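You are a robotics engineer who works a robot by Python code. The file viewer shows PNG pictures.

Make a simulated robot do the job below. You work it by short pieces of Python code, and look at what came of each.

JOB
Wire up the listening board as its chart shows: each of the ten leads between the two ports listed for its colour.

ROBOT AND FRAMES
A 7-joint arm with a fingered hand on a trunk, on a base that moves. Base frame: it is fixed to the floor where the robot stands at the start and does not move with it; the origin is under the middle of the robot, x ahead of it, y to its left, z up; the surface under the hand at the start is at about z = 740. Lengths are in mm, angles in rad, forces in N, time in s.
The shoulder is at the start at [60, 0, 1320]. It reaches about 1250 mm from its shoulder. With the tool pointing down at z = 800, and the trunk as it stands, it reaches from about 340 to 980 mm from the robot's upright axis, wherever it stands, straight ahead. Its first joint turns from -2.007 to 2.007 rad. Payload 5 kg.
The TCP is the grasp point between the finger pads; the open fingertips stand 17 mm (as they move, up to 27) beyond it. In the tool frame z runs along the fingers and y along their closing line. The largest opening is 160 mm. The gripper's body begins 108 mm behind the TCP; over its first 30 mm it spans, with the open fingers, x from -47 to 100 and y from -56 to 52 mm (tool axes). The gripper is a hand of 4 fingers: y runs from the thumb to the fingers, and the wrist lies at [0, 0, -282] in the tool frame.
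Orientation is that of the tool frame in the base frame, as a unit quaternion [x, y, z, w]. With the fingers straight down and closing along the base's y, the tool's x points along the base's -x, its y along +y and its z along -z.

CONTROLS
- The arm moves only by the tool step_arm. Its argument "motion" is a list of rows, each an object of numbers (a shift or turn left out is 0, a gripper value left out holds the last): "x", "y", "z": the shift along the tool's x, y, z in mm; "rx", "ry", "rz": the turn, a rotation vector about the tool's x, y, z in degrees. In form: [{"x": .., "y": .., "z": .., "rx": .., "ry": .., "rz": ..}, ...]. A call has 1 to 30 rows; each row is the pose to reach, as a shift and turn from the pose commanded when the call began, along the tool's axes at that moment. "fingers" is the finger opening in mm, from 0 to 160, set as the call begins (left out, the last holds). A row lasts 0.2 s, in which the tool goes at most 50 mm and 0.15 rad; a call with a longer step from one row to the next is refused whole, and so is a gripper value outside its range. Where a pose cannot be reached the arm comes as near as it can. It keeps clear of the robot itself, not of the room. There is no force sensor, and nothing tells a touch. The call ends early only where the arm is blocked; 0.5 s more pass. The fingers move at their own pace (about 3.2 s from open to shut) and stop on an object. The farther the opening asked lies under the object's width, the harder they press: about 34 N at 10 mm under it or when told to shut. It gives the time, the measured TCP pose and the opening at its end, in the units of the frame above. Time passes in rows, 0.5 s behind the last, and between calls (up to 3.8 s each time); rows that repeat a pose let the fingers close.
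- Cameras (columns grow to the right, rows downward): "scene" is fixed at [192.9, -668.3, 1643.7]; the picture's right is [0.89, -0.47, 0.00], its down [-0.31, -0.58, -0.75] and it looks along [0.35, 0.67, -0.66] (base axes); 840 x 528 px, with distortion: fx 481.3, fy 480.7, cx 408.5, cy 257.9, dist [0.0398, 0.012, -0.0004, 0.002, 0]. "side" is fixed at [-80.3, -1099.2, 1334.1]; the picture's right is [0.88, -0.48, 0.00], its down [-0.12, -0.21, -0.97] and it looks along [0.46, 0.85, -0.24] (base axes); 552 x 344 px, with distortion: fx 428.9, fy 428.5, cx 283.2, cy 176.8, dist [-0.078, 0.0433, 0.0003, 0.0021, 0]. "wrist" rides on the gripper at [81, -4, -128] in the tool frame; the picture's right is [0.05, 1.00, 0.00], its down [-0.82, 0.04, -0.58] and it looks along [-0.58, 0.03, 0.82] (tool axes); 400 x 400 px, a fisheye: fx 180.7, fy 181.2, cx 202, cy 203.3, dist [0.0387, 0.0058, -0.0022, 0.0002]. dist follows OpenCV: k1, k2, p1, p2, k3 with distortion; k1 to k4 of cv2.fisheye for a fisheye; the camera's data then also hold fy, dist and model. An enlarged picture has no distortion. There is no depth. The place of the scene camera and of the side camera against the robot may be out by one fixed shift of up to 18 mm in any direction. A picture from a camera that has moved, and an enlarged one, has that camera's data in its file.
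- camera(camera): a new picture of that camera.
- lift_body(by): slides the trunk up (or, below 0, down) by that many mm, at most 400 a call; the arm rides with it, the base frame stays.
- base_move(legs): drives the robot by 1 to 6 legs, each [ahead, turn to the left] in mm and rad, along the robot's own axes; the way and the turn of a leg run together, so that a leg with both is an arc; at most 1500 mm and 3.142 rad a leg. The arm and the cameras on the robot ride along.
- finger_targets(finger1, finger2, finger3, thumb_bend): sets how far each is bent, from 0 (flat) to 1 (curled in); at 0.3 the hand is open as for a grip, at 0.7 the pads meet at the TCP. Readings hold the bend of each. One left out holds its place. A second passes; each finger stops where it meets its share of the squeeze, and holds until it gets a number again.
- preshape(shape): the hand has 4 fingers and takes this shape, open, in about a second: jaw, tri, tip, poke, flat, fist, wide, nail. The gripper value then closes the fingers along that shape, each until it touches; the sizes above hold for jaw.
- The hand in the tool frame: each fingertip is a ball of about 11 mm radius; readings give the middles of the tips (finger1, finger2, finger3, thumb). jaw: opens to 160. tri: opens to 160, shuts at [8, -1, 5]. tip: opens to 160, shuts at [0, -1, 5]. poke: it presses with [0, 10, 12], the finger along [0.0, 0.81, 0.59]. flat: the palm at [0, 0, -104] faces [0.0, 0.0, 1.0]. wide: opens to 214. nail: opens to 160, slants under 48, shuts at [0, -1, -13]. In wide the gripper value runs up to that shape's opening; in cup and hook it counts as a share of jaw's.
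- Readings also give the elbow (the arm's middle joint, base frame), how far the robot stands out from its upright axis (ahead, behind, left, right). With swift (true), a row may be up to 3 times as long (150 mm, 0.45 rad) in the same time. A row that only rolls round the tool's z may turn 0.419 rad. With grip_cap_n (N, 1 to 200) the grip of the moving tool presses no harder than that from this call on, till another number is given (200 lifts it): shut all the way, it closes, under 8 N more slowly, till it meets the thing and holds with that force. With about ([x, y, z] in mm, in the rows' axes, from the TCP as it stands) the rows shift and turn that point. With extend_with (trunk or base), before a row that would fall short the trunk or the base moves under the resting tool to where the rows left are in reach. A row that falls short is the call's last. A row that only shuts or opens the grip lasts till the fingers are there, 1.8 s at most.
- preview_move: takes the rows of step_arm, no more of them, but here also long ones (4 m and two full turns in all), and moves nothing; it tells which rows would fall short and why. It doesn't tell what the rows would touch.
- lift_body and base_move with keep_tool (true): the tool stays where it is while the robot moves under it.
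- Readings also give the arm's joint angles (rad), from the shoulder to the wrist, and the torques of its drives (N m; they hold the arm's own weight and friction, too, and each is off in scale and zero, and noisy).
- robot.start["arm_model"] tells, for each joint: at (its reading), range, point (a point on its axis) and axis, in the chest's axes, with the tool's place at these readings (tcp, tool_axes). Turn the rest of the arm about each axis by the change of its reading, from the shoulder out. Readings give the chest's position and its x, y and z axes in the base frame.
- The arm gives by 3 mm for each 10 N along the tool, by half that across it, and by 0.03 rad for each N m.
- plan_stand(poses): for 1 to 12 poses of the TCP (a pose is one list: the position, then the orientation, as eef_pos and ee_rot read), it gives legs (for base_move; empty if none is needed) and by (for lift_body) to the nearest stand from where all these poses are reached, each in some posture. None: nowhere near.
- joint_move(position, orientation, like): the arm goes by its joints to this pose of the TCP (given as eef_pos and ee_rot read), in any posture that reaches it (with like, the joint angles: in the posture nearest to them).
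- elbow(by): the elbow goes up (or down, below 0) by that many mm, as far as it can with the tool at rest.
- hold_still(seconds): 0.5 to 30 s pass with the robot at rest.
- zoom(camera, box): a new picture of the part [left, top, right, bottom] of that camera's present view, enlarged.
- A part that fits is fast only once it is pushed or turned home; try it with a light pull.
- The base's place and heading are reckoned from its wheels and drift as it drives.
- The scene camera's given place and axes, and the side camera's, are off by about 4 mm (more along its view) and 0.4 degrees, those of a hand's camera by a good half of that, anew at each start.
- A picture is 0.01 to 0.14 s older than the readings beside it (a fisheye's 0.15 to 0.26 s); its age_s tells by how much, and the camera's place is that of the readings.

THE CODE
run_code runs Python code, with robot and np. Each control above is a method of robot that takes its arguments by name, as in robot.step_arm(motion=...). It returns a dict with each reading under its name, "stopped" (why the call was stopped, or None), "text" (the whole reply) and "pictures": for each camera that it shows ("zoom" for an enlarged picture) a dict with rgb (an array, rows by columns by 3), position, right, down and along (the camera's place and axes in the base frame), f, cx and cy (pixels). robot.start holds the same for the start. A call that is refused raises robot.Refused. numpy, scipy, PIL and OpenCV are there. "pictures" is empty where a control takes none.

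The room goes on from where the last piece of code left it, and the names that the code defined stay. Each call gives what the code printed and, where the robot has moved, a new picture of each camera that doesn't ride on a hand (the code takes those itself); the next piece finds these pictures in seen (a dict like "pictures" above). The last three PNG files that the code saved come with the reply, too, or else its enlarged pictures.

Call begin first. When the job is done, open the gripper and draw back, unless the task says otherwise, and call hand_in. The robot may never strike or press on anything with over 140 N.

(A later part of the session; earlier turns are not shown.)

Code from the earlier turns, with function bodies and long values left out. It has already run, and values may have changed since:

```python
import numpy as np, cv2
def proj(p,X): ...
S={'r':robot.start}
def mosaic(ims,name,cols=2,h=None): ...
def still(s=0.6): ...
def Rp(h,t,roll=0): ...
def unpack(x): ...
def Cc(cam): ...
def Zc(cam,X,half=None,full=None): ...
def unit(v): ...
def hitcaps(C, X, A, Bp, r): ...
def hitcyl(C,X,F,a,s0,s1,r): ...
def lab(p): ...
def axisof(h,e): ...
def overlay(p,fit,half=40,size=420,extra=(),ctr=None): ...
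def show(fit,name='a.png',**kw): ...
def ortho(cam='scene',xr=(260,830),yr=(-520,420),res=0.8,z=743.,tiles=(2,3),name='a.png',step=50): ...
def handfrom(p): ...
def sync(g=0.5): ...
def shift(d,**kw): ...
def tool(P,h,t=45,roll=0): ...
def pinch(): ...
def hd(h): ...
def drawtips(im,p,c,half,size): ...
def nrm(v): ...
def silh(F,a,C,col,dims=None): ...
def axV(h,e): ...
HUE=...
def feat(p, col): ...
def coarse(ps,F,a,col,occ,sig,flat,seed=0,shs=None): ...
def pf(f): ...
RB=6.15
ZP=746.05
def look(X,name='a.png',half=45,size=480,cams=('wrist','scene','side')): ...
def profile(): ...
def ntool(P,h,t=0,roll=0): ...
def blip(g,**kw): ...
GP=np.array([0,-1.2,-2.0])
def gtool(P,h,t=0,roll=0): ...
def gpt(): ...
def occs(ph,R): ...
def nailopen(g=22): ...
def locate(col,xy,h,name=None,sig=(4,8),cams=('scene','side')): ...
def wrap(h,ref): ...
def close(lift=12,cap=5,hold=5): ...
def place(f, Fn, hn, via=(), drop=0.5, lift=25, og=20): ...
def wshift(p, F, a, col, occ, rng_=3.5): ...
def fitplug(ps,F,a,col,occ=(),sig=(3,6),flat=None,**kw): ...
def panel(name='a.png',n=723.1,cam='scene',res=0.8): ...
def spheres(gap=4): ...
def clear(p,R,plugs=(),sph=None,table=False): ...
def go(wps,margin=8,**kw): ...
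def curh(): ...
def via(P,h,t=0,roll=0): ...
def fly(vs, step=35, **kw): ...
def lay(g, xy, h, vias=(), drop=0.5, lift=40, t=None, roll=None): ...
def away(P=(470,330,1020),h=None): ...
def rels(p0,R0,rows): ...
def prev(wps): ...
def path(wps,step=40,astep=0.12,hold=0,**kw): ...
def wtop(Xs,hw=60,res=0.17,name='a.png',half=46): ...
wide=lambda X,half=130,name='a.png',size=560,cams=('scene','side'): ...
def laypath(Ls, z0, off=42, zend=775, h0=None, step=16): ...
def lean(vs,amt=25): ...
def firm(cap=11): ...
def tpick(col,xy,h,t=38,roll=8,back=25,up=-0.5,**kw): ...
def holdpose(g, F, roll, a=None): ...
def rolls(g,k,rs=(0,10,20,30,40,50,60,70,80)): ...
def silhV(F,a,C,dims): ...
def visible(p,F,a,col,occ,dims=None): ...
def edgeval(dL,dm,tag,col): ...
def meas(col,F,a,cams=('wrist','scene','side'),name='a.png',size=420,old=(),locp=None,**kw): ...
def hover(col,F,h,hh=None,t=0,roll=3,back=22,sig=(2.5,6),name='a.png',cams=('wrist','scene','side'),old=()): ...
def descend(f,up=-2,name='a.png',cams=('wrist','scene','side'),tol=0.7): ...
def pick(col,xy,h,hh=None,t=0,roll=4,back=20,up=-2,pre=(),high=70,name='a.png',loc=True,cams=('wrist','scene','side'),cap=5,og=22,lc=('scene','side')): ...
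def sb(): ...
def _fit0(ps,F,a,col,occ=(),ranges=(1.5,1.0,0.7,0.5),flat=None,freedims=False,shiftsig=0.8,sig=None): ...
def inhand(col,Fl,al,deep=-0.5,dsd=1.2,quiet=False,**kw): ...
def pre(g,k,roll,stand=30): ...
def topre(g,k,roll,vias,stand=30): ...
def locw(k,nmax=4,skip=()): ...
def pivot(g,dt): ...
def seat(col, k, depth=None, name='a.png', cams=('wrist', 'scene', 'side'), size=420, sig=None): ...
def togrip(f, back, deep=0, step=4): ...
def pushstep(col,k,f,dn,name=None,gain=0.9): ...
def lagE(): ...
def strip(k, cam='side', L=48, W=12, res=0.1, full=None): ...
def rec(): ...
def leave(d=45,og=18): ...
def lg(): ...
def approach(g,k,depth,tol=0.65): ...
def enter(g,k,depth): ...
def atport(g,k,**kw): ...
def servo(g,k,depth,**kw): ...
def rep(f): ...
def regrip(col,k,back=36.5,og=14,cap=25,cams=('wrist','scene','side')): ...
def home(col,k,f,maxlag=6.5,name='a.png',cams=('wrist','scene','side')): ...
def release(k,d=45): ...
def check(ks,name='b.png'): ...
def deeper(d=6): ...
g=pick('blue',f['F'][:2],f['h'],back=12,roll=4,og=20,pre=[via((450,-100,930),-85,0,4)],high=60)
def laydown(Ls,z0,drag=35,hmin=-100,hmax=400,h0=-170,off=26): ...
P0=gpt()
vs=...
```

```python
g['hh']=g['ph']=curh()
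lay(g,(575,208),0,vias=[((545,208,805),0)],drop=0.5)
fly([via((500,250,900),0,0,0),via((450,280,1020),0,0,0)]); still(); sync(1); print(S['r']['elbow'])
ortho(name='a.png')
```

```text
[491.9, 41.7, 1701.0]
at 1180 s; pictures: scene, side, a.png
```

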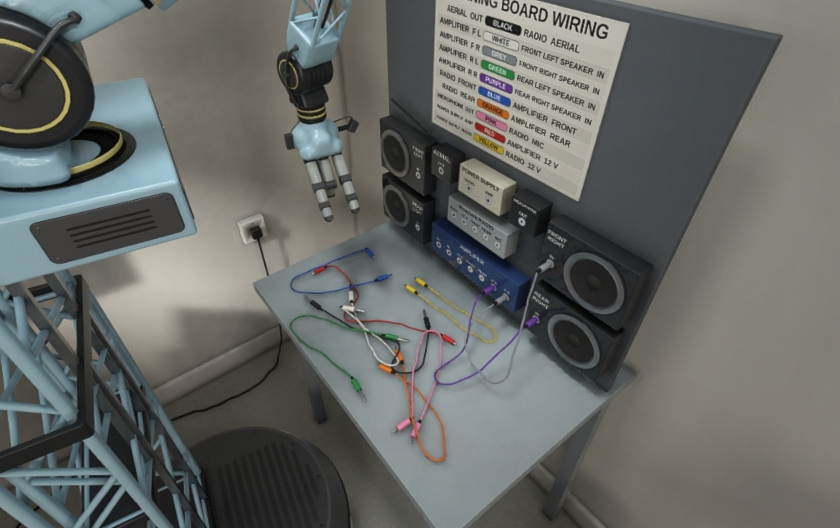

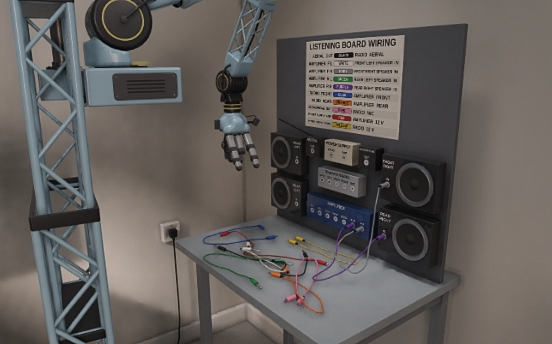

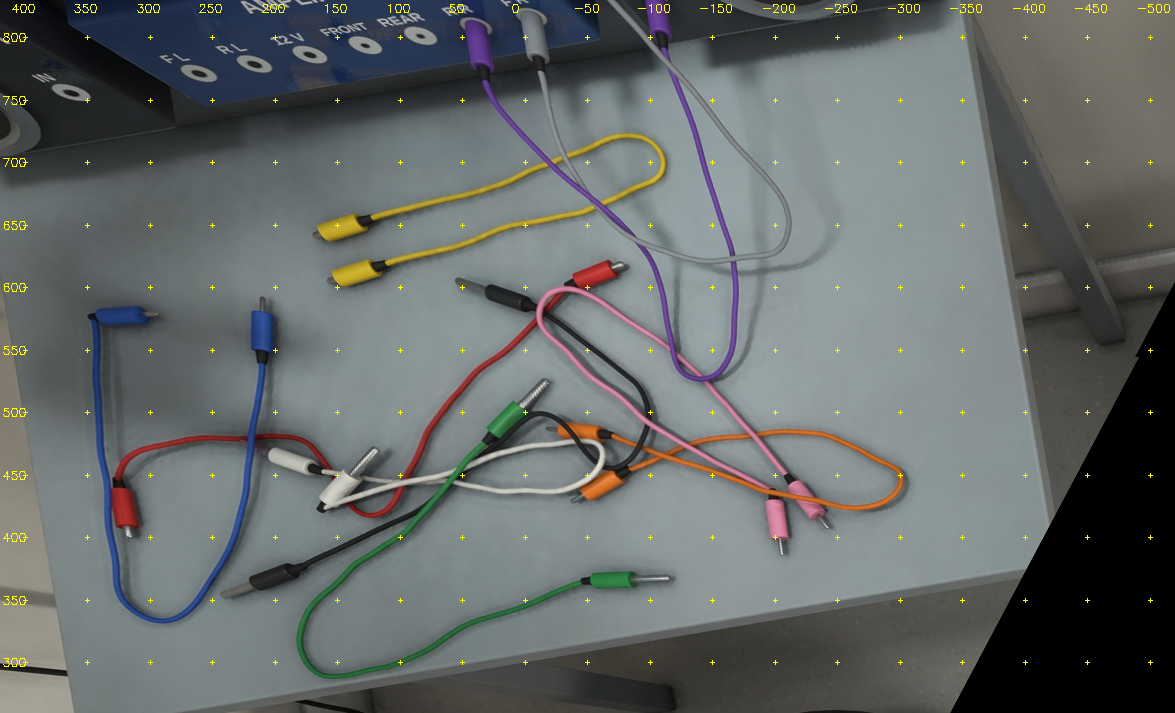

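```python
f=locate('pink',(398,-203),184,name='b.png'); pf(f); h=wrap(f['h'],-180)
g=pick('pink',f['F'][:2],h,hh=h+180,back=12,roll=9,og=17,pre=[via((450,-150,930),0,0,9)],high=60)
```

```text
pink F [ 399.2 -206.1  746.1] h -170.1 e 0.0 q ['45/73', '18/78'] sh [] sd [0.2 0.1 0.1 0.5 0.2]
pink F [ 399.1 -206.1  746.1] h -170.3 e -0.0 q ['45/73', '17/78'] sh [] sd [0.2 0.1 0.1 0.4 0.2]
pink F [ 399.1 -204.8  746.1] h -171.1 e -0.0 q ['35/68', '35/79', '35/78'] sh [-0.3  0.2  0.1] sd [0.2 0.2 0.1 0.3 0.2]
Traceback (most recent call last):
  File "code136", line 2, in <module>
    g=pick('pink',f['F'][:2],h,hh=h+180,back=12,roll=9,og=17,pre=[via((450,-150,930),0,0,9)],high=60)
  File "code73", line 62, in pick
    if n<0.6*m or m<25: show(f,name or 'a.png'); raise RuntimeError('poor fit')
                                                 ^^^^^^^^^^^^^^^^^^^^^^^^^^^^^^
RuntimeError: poor fit
at 1186 s; pictures: scene, side, b.png, a.png
```

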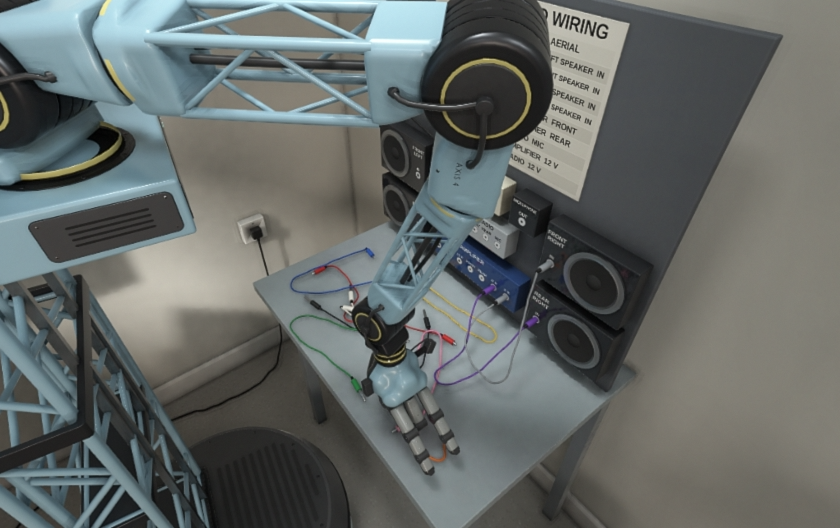

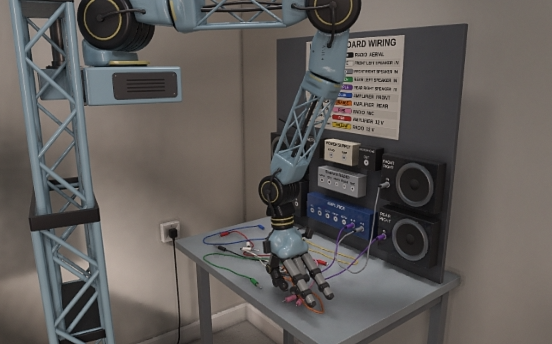

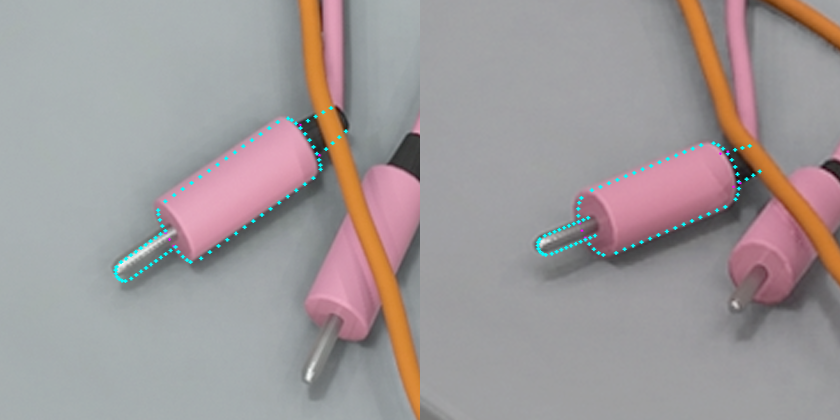

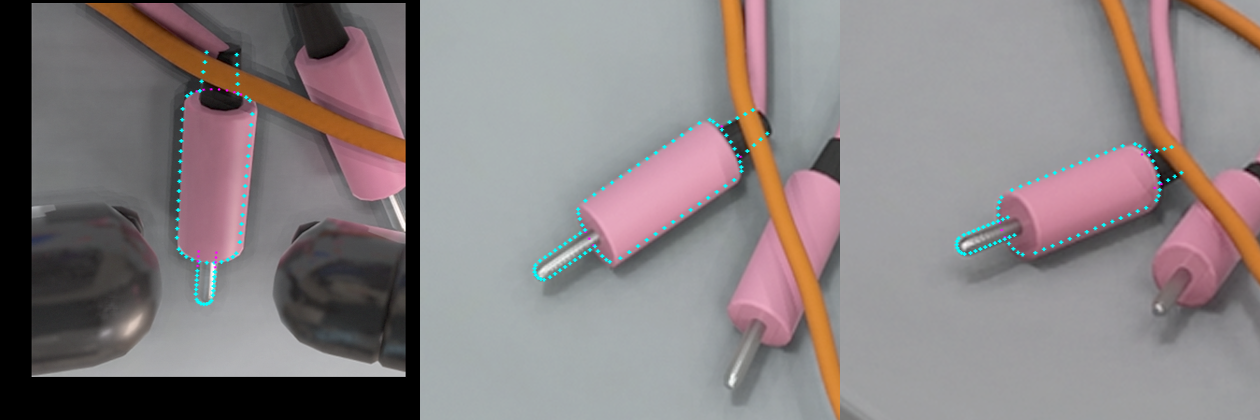

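```python
print(HUE)
X=np.array([413,-203,750.]); ims=[]
for cam in ('wrist','scene','side'):
    p=Zc(cam,X); uv=proj(p,X).astype(int); print(cam,p['rgb'][uv[1]-3:uv[1]+4,uv[0]-3:uv[0]+4].reshape(-1,3).mean(0))
    uv2=proj(p,X+[-10,40,-10]).astype(int); print(' table',p['rgb'][uv2[1]-3:uv2[1]+4,uv2[0]-3:uv2[0]+4].reshape(-1,3).mean(0))
    m=feat(p,'pink')[...,1]; ims.append(np.repeat((m*255).astype(np.uint8)[...,None],3,2))
mosaic(ims,'a.png',3,h=400)
f=meas('pink',np.array([399.1,-204.8,746.1]),hd(-171),sig=(1,4),name='b.png'); pf(f)
```

```text
{'red': (195, 45, 45), 'yellow': (215, 180, 35), 'blue': (40, 80, 180), 'orange': (220, 115, 35), 'pink': (225, 130, 170), 'green': (40, 135, 65), 'purple': (110, 55, 160)}
wrist [143.7  82.2 100.8]
 table [116.5 109.2 114.9]
scene [146.1 148.9 144. ]
 table [48.2 50.1 50.1]
side [117.3  63.9  79.5]
 table [64.9 65.  66.8]
pink F [ 398.7 -205.8  745.2] h -170.9 e -0.1 q ['36/67', '14/30', '37/74'] sh [-0.2 -0.7  0.2] sd [0.2 0.3 0.3 0.3 0.5]
at 1186 s; pictures: a.png, b.png
```

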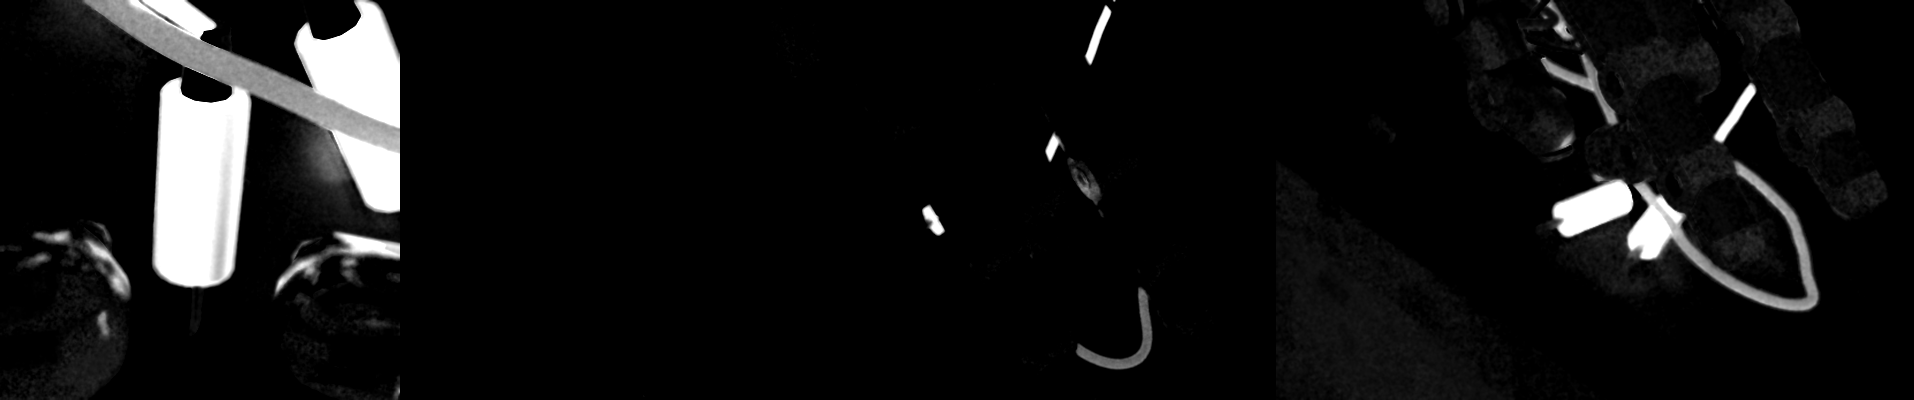

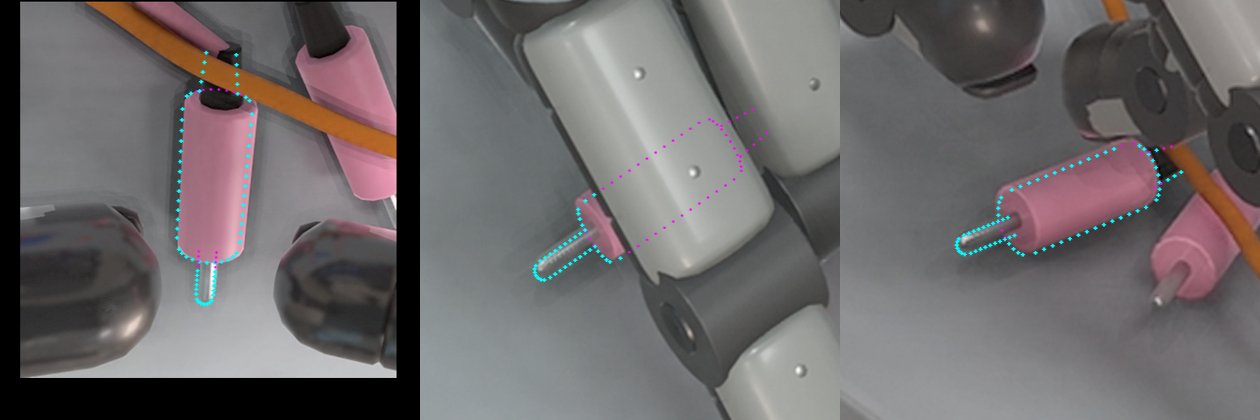

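```python
np.set_printoptions(precision=2)
f=meas('pink',np.array([399.1,-204.8,746.1]),hd(-171),sig=(1,4),name='b.png',freedims=True); pf(f); print(f['dims'])
for c,xy,h in (('blue',(578,305),-88),('blue',(578,210),0),('yellow',(605.7,145),105),('yellow',(642,157),107),('red',(413,319),188),('red',(613,-68),-68)):
    f=meas(c,np.r_[xy,ZP],hd(h),cams=('scene','side'),sig=(3,6),name=None,freedims=True); pf(f); print(f['dims'])
np.set_printoptions(precision=1)
```

```text
pink F [ 398.74 -205.55  745.67] h -171.1 e -0.3 q ['56/69', '19/38', '53/71'] sh [-0.52  0.04  0.31] sd [0.2  0.31 0.29 0.26 0.56]
[ 6.71 29.91  1.3  13.19]
blue F [577.37 303.63 746.29] h -86.6 e 0.2 q ['54/78', '54/73'] sh [] sd [0.22 0.47 0.27 0.74 0.9 ]
[ 6.16 30.02  1.55 14.15]
blue F [577.48 210.26 746.11] h -0.0 e 0.1 q ['1/2', '0/0'] sh [] sd [5.   4.63 4.64 9.19 9.29]
[ 6.15 30.    1.75 14.  ]
yellow F [604.78 144.52 745.31] h 107.3 e -2.0 q ['4/11', '0/0'] sh [] sd [ 2.34  3.64  3.7  11.1  11.17]
[ 6.15 30.    2.66  9.25]
yellow F [637.94 160.72 748.95] h 108.6 e 3.8 q ['4/11', '0/0'] sh [] sd [ 2.36  3.68  3.67 10.81 11.06]
[ 6.15 30.    2.66  9.33]
red F [408.11 313.29 746.9 ] h -167.1 e -0.2 q ['57/82', '49/80'] sh [] sd [0.24 0.54 0.39 1.43 1.08]
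[ 6.22 30.17  2.23  8.26]
red F [614.35 -72.47 746.5 ] h -68.4 e -0.2 q ['68/80', '60/77'] sh [] sd [0.22 0.29 0.25 0.84 0.89]
[ 6.12 30.21  2.68  9.81]
at 1186 s; pictures: b.png
```

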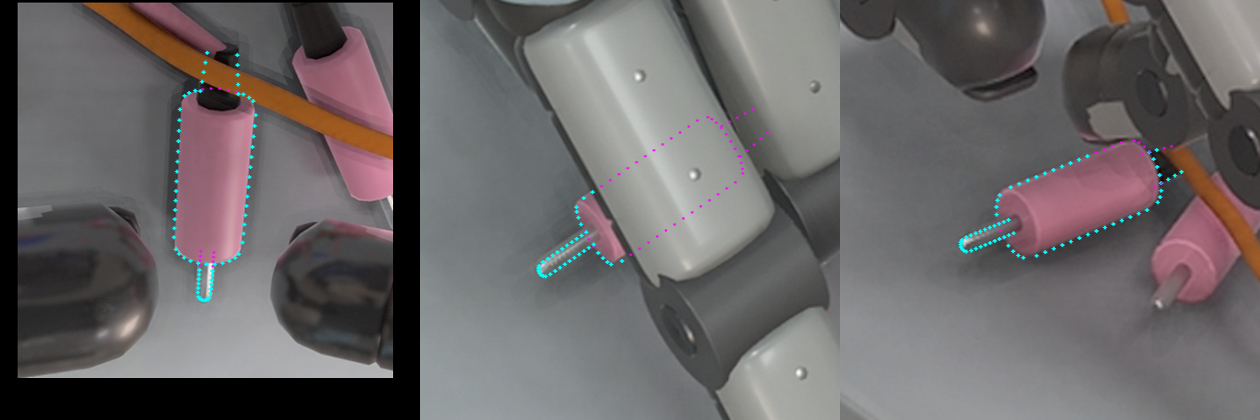

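```python
_feat0=feat
def feat(p,col):
    if p.get('fcol')==col: return p['feat']
    F_=_feat0(p,col)
    if col in ('pink','orange','yellow','red'):
        I=cv2.GaussianBlur(p['rgb'].astype(np.float32),(0,0),0.7); c=np.array(HUE[col],float); c=unit(c-c.mean()); v=I@c.astype(np.float32)
        mk=F_[...,1]>0.75
        if mk.sum()>50:
            ref=cv2.dilate(cv2.GaussianBlur(v*mk,(0,0),1.5),np.ones((15,15),np.uint8)); w=cv2.GaussianBlur(cv2.dilate(mk.astype(np.float32),np.ones((9,9),np.uint8)),(0,0),1.5)
            F_[...,1]=np.clip(v/np.maximum(ref,12),0,1)*w*np.clip(F_[...,1]*3,0,1)
    return F_
np.set_printoptions(precision=2)
f=meas('pink',np.array([399.1,-204.8,746.1]),hd(-171),sig=(1,4),name='b.png',freedims=True); pf(f); print(f['dims'])
for c,xy,h in (('red',(413,319),188),('red',(613,-68),-68)):
    f=meas(c,np.r_[xy,ZP],hd(h),cams=('scene','side'),sig=(3,6),name=None,freedims=True); pf(f); print(f['dims'])
np.set_printoptions(precision=1)
```

```text
pink F [ 398.75 -205.42  745.73] h -170.9 e -0.8 q ['56/69', '22/38', '54/71'] sh [-0.66  0.14  0.25] sd [0.19 0.29 0.29 0.26 0.6 ]
[ 6.5  29.89  1.27 13.17]
red F [408.17 313.09 747.09] h -164.9 e 1.7 q ['58/82', '59/80'] sh [] sd [0.23 0.48 0.33 1.27 0.94]
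[ 6.38 29.92  2.2   8.55]
red F [614.41 -72.59 746.48] h -69.0 e 0.7 q ['67/80', '61/77'] sh [] sd [0.22 0.3  0.24 0.86 0.87]
[ 6.29 29.77  2.69  9.58]
at 1186 s; pictures: b.png
```

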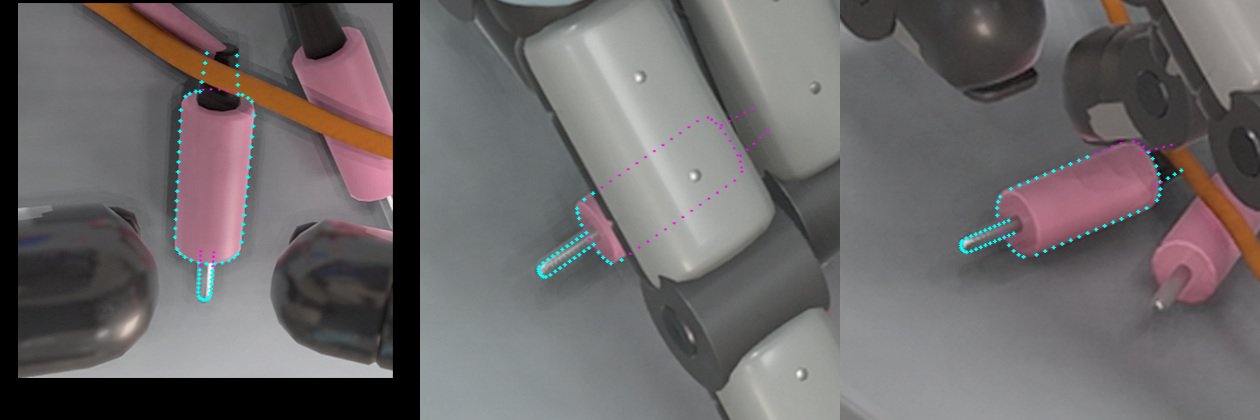

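```python
_feat1=feat
def feat(p,col): return _feat1(p,col) if col in ('pink','orange','yellow') else _feat0(p,col)
RBS={'pink':6.45,'orange':6.3,'yellow':6.3}
_meas=meas; _seat=seat
def meas(col,*a,**k):
    global RB; RB=RBS.get(col,6.15); return _meas(col,*a,**k)
def seat(col,*a,**k):
    global RB; RB=RBS.get(col,6.15); return _seat(col,*a,**k)
g=pick('pink',np.array([398.8,-205.5]),-171,hh=9,back=13,roll=9,og=17,high=30,loc=False,cams=('wrist','side'))
```

```text
pink F [ 398.4 -205.5  746.1] h -171.1 e -0.0 q ['54/66', '53/80'] sh [-0.4  0.9  0.1] sd [0.2 0.2 0.1 0.3 0.2]
descend  [ 0.5 -1.1 -0.1] 43/55 [ 0.9 -0.7  0.2] 54/67 [-0.7  1.1 -1.2] 53/68
t 1195.7 [0.14, 0.74, 0.15, 0.59] [[111, -3], [12, -11], [108, -2], [-16, -14]]
inhand: back 13.0 deep 1.4 lat -0.4 tilt -0.7 yaw -1.0 q 30/44 22/40 F [ 398.7 -203.4  758.7]
at 1196 s; pictures: scene, side, a.png
```

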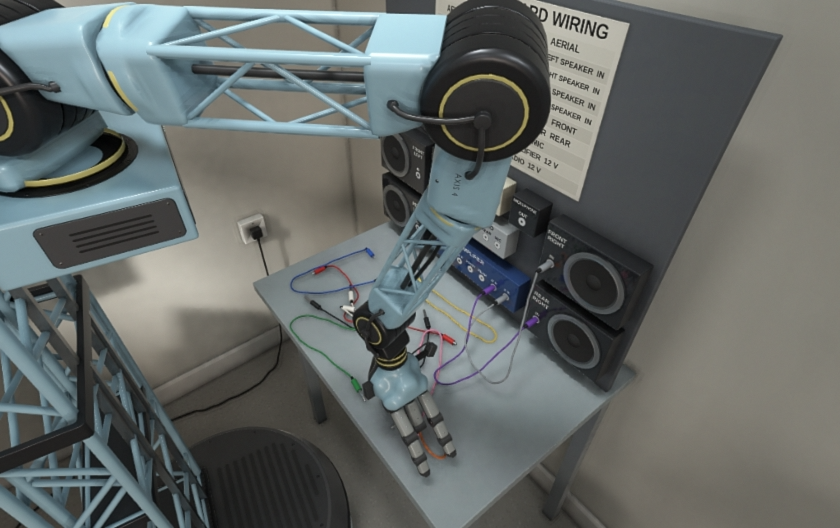

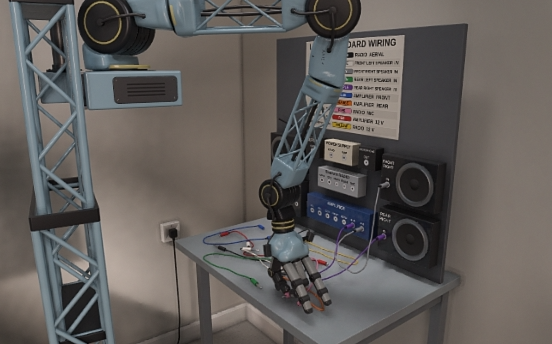

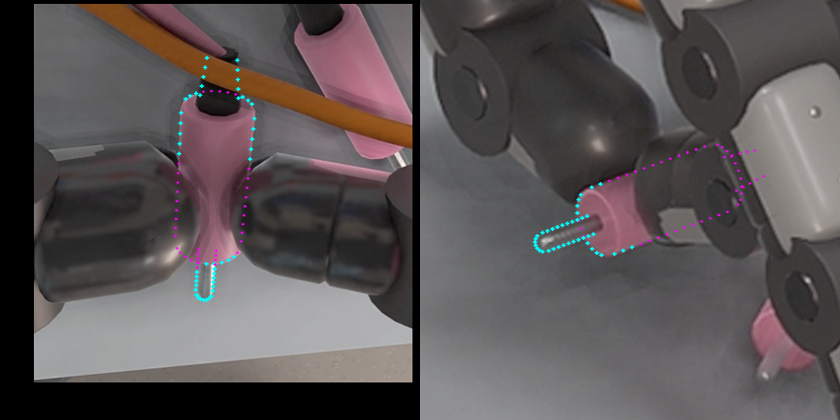

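```python
h=curh()
fly([via((395,-205,785),h,25,6),via((400,-195,850),h,25,4),via((440,-170,960),h,10,4),via((470,-150,1060),h,5,4)],step=14); still()
wide((480,-140,820),half=190,size=700)
```

```text
at 1204 s; pictures: scene, side, a.png
```

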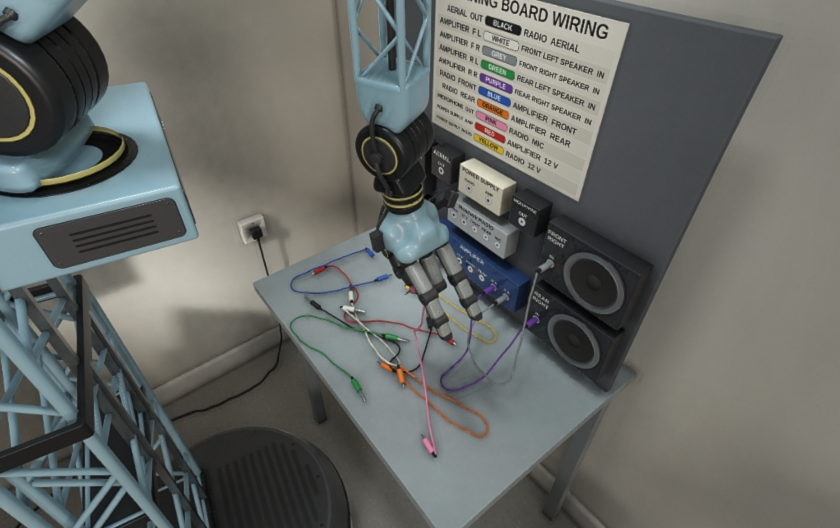

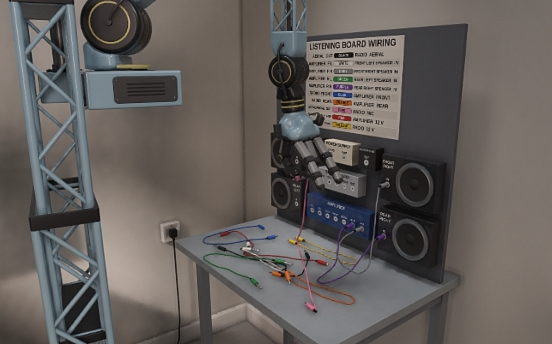

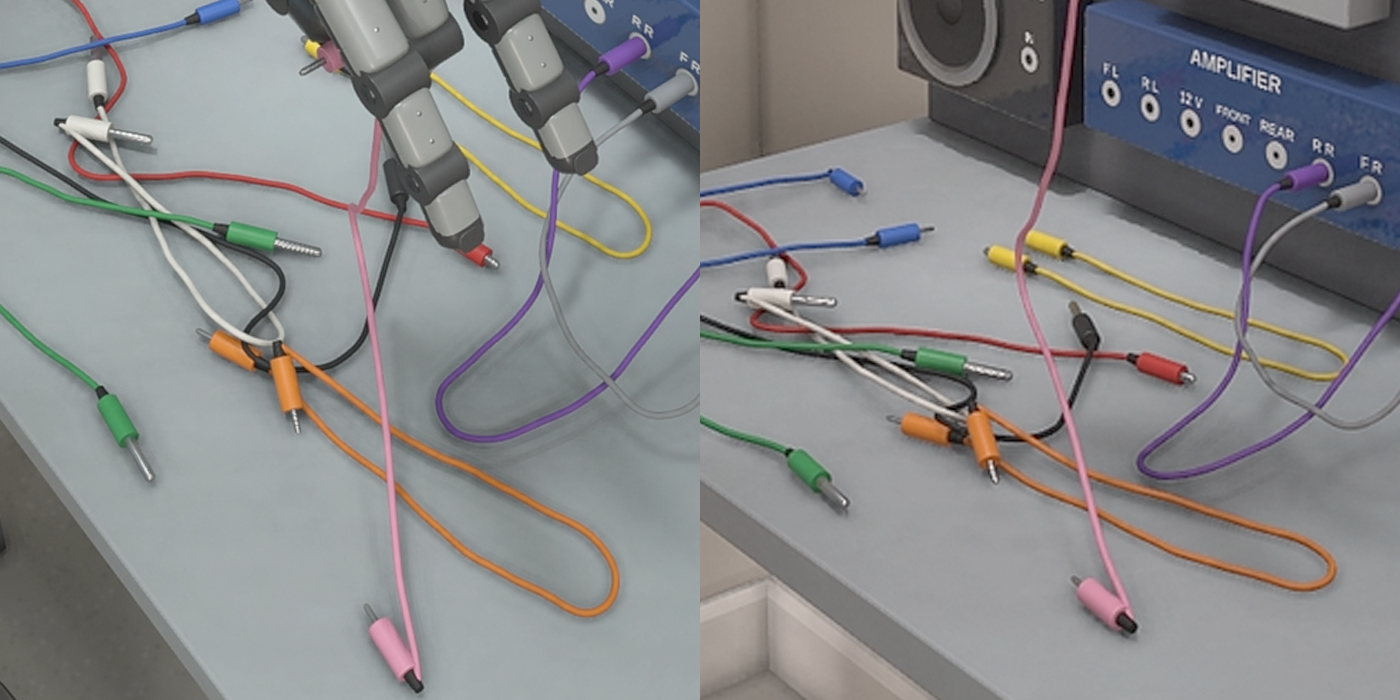

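```python
h=curh()
fly([via((470,-240,1200),h,0,4),via((480,-270,1330),h,0,4),via((640,-275,1325),h,0,4)],step=14); still(2)
ortho(xr=(300,830),yr=(-480,100),res=0.8,tiles=(2,2),name='a.png'); print(S['r']['elbow'])
```

```text
[338.5, -10.4, 1863.6]
at 1215 s; pictures: scene, side, a.png
```

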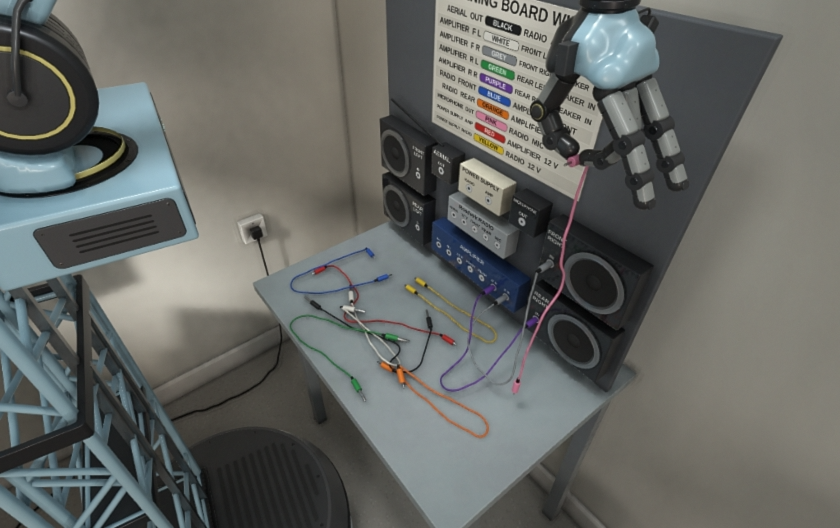

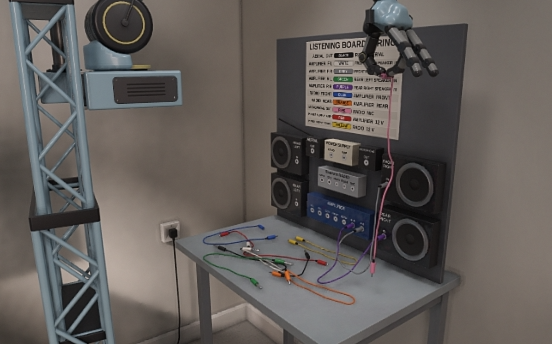

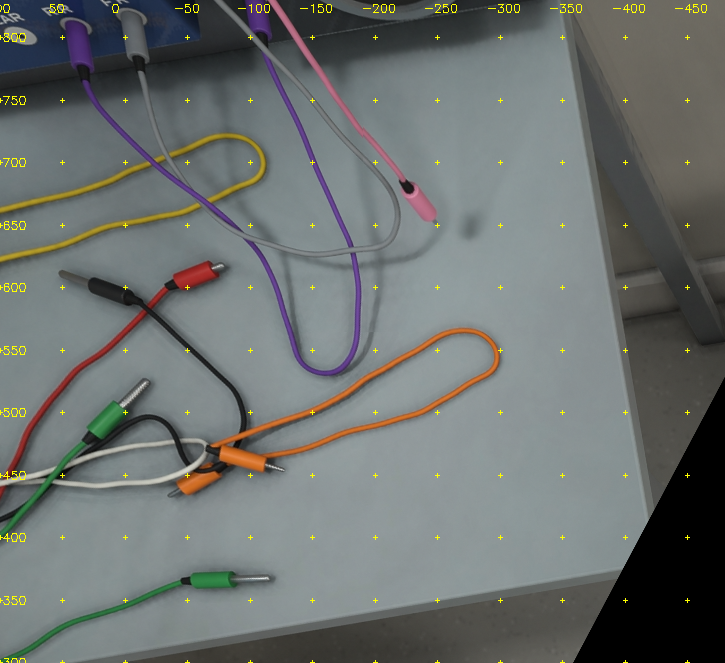

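```python
fly([via((690,-310,1320),0,12,4)],step=12); still(2.5)
fly([via((695,-310,1274),0,12,4)],step=10); still(1)
vs=[via((650,-322,1250),0,8,4),via((590,-338,1200),0,0,4),via((510,-358,1120),0,0,4),via((425,-372,1030),-20,0,4),via((385,-330,955),-70,0,4),via((390,-275,880),-90,0,4)]
fly(lean(vs),step=16); still()
wide((540,-330,770),half=220,size=650)
```

```text
at 1234 s; pictures: scene, side, a.png
```

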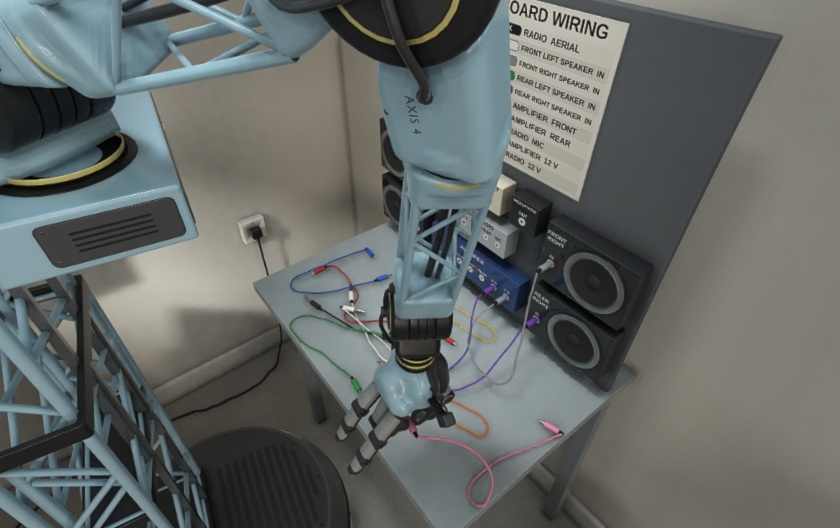

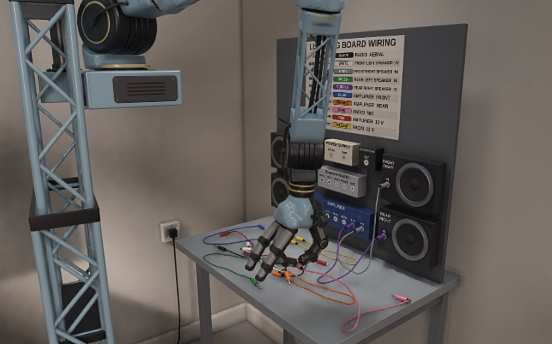

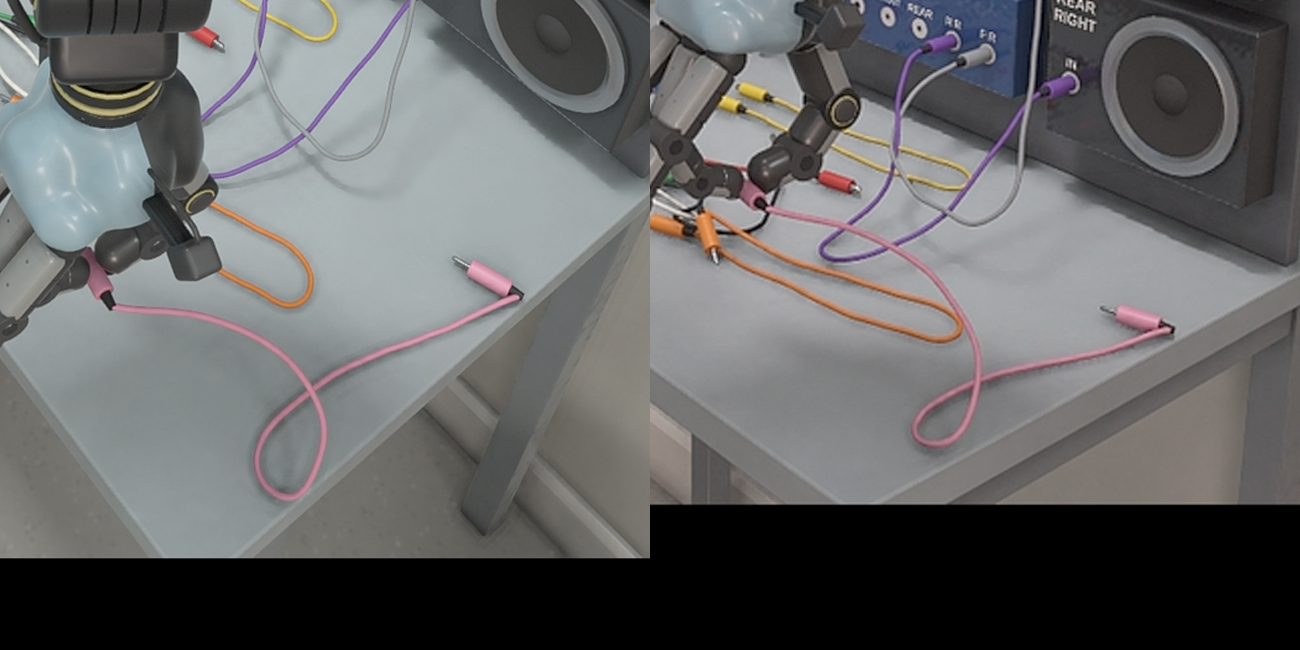

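```python
g['hh']=curh(); g['ph']=g['hh']+180
lay(g,(405,-200),90,vias=[((400,-235,820),90)],drop=0.5)
fly([via((430,-150,900),-60,0,0),via((450,220,1020),-30,0,0)]); still(); sync(1); print(S['r']['elbow'])
ortho(name='a.png')
```

```text
[500.9, -34.9, 1683.6]
at 1245 s; pictures: scene, side, a.png
```

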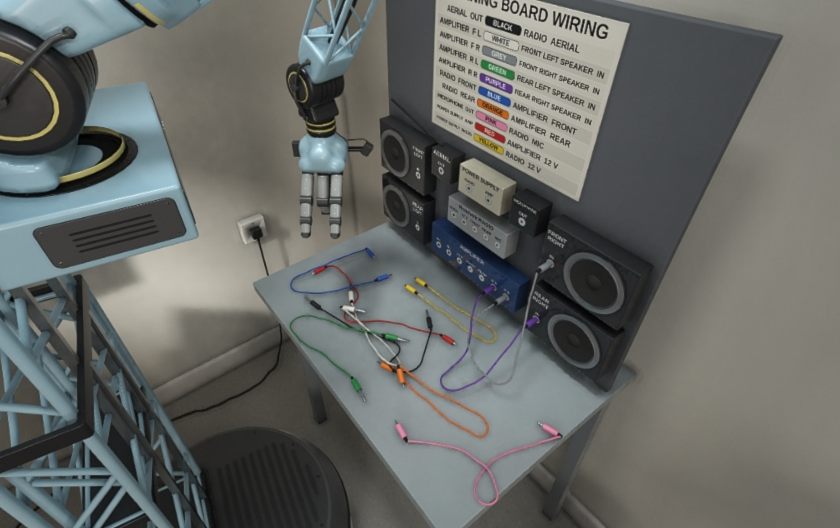

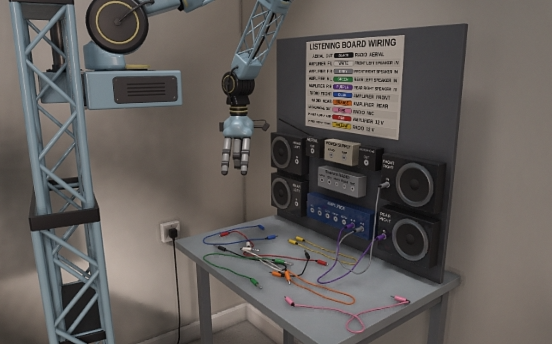

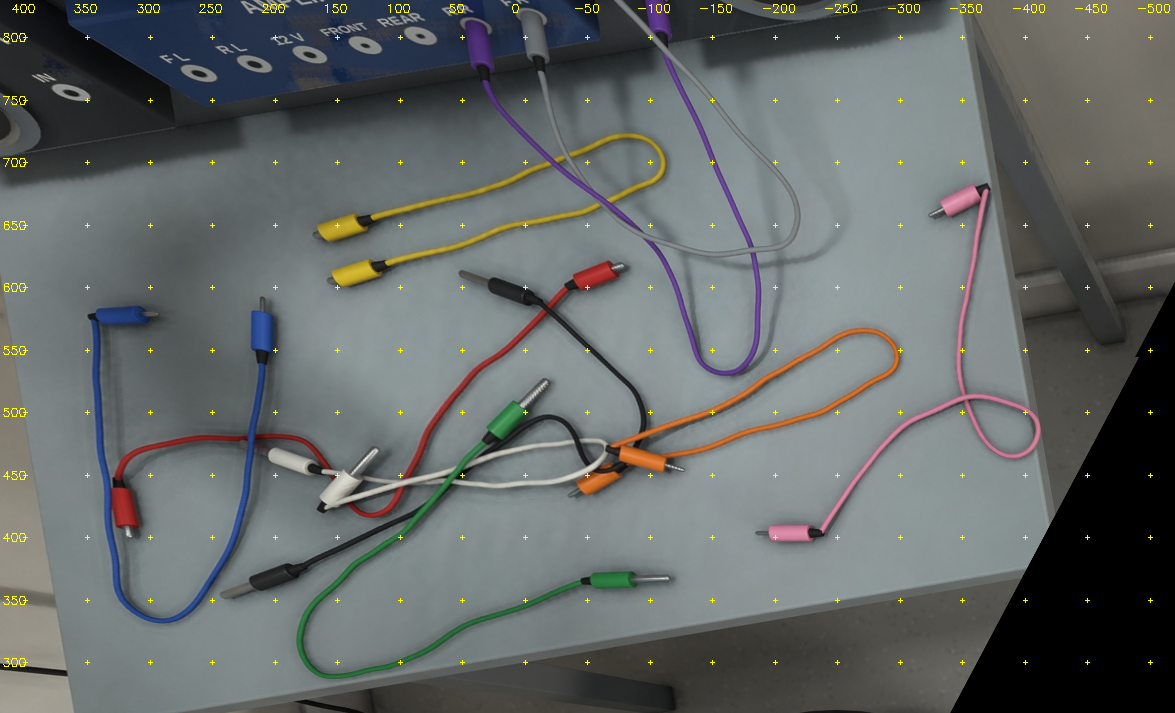

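```python
f=meas('orange',np.array([455,-113,750.]),hd(-105),cams=('scene','side'),sig=(4,10),name=None); pf(f); f0=f
nailopen(19)
fly([via((450,-40,930),-90,0,4),via(f['F']-f['a']*12+[0,0,50],f['h'],0,4)]); still(); sync(1)
f=meas('orange',f['F'],f['a'],cams=('wrist',),old=f0['ps'],sig=(1.5,4),name='b.png'); pf(f)
wtop([(458,-95,748)],hw=60,res=0.2,half=60)
```

```text
orange F [ 456.8 -113.7  746.6] h -104.4 e -28.8 q ['42/86', '38/79'] sh [] sd [0.3 0.4 0.4 0.5 1.3]
orange F [ 457.4 -113.8  746.4] h -101.8 e -31.8 q ['73/85', '54/86', '36/79'] sh [-0.3  0.4 -0.1] sd [0.2 0.3 0.4 0.2 0.9]
at 1249 s; pictures: scene, side, b.png, a.png
```

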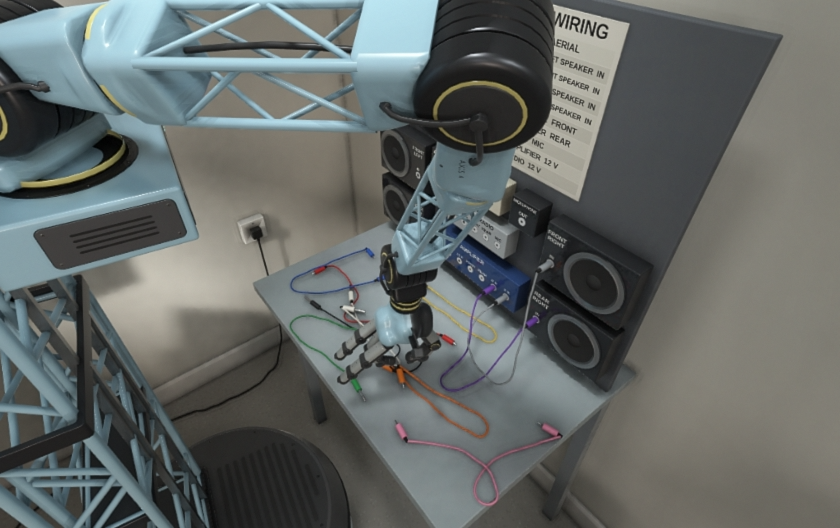

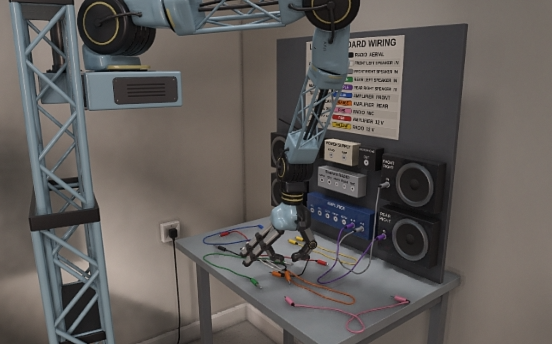

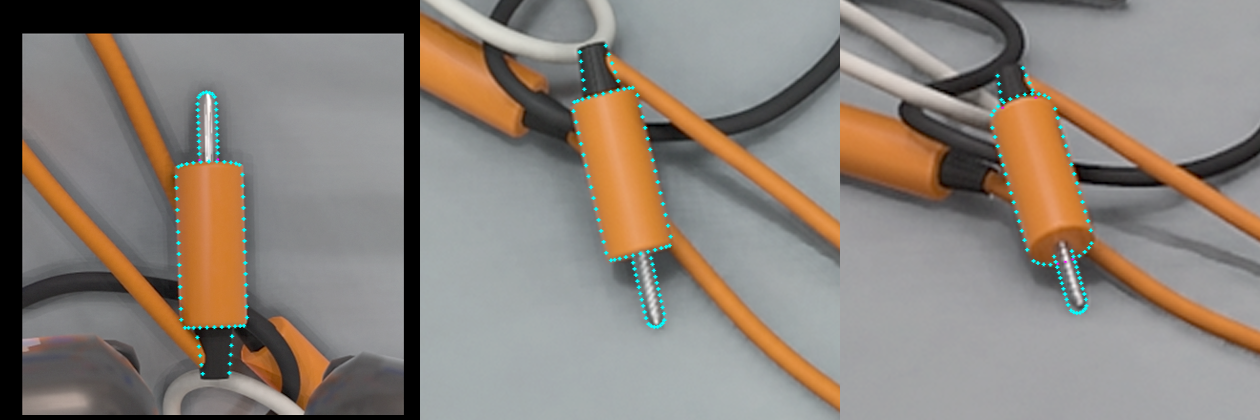

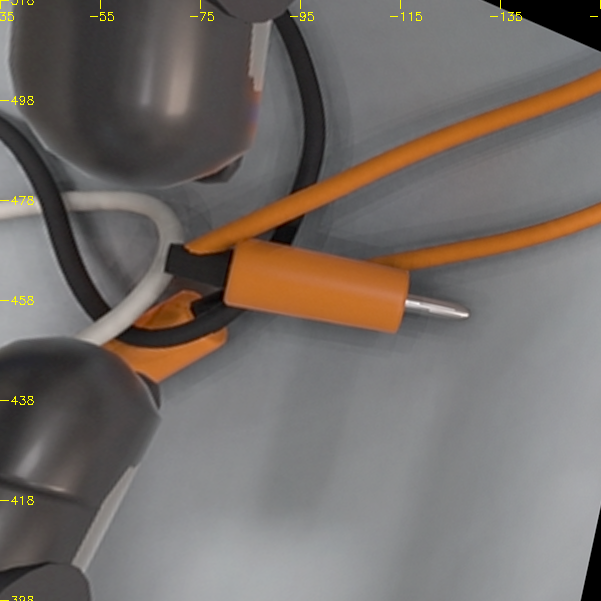

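```python
def pick3(col,f,back=13,t=0,roll=6,up=-1.5,hh=None,cams=('wrist','scene','side'),cap=5):
    # a plug that doesn't lie flat
    hh=f['h'] if hh is None else hh; F=f['F']; a=f['a']; G=F-a*back; R=Rp(hh,t,roll); zt=R.apply([0,0,-1]); off=np.zeros(3); old=[p for p in f['ps'] if p.get('cam')!='wrist']
    fly([via(G+zt*25,hh,t,roll)],step=15); still(); sync(0.7)
    for dz in (7,0,0):
        go([gtool(G+zt*(dz+up)+off,hh,t,roll)],step=6); still(); g=meas(col,F,a,sig=None,name=None,cams=('wrist',),old=old)
        e=g['hand'][0]+g['hand'][1].apply(GP)-(g['F']-g['a']*back+zt*(dz+up)); print(e,g['q'])
        if dz==0 and np.abs(e).max()<0.8: break
        off-=np.clip(e,-3,3)*0.8
    close(cap=cap); still(); S['h']=hh; g=inhand(col,g['Fl'],g['al'],sig=(2,8),name='a.png',cams=cams); g['hh']=hh; g['ph']=f['h']; return g
nailopen(18)
g=pick3('orange',f,back=13,t=-22,roll=9)
```

```text
[ 0.1  0.3 -1.3] ['67/78', '49/86', '50/78']
[ 0.4 -0.6  2.8] ['67/77', '46/87', '42/78']
[-2.   2.2 -0.9] ['27/54', '59/87', '38/79']
t 1259.6 [0.16, 0.74, 0.15, 0.59] [[106, 0], [12, -12], [109, -3], [-16, -15]]
inhand: back 13.3 deep 0.6 lat -0.2 tilt 1.1 yaw 0.1 q 49/55 7/13 19/51 F [ 456.9 -115.7  757.2]
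at 1260 s; pictures: scene, side, a.png
```

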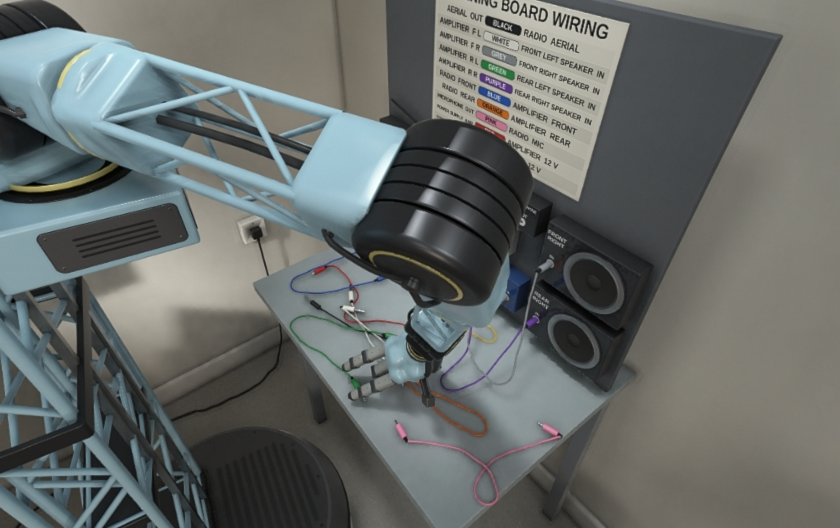

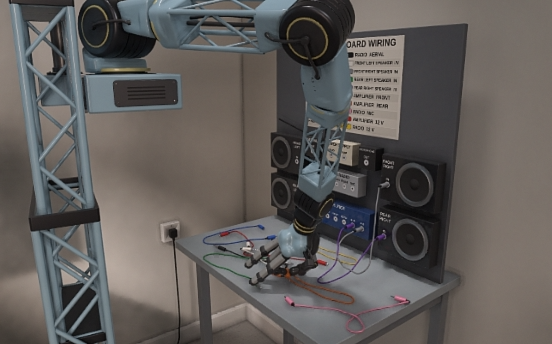

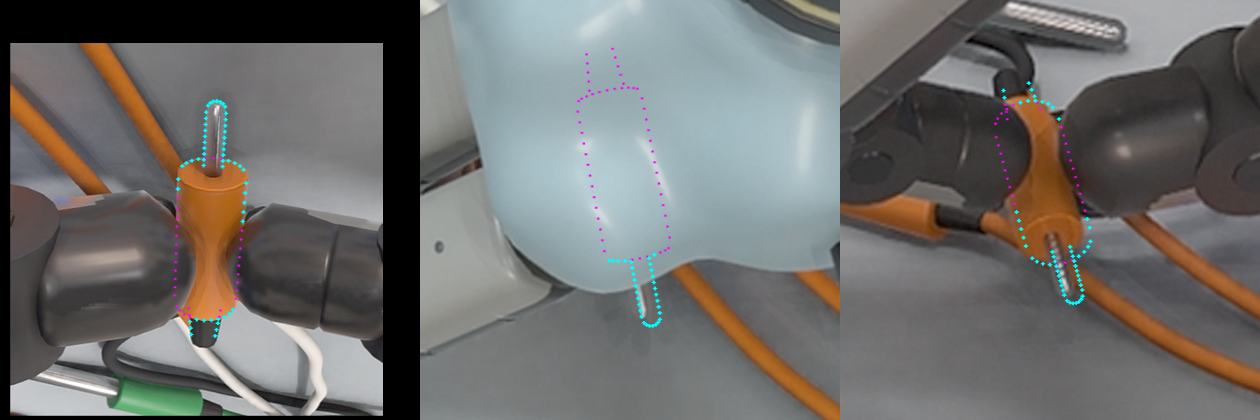

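```python
h=curh()
fly([via((462,-125,800),h,-5,6),via((480,-200,900),h,0,4),via((500,-250,1050),h,0,4),via((500,-250,1200),h,0,4)],step=14); still()
wide((490,-140,820),half=190,size=700)
```

```text
at 1269 s; pictures: scene, side, a.png
```

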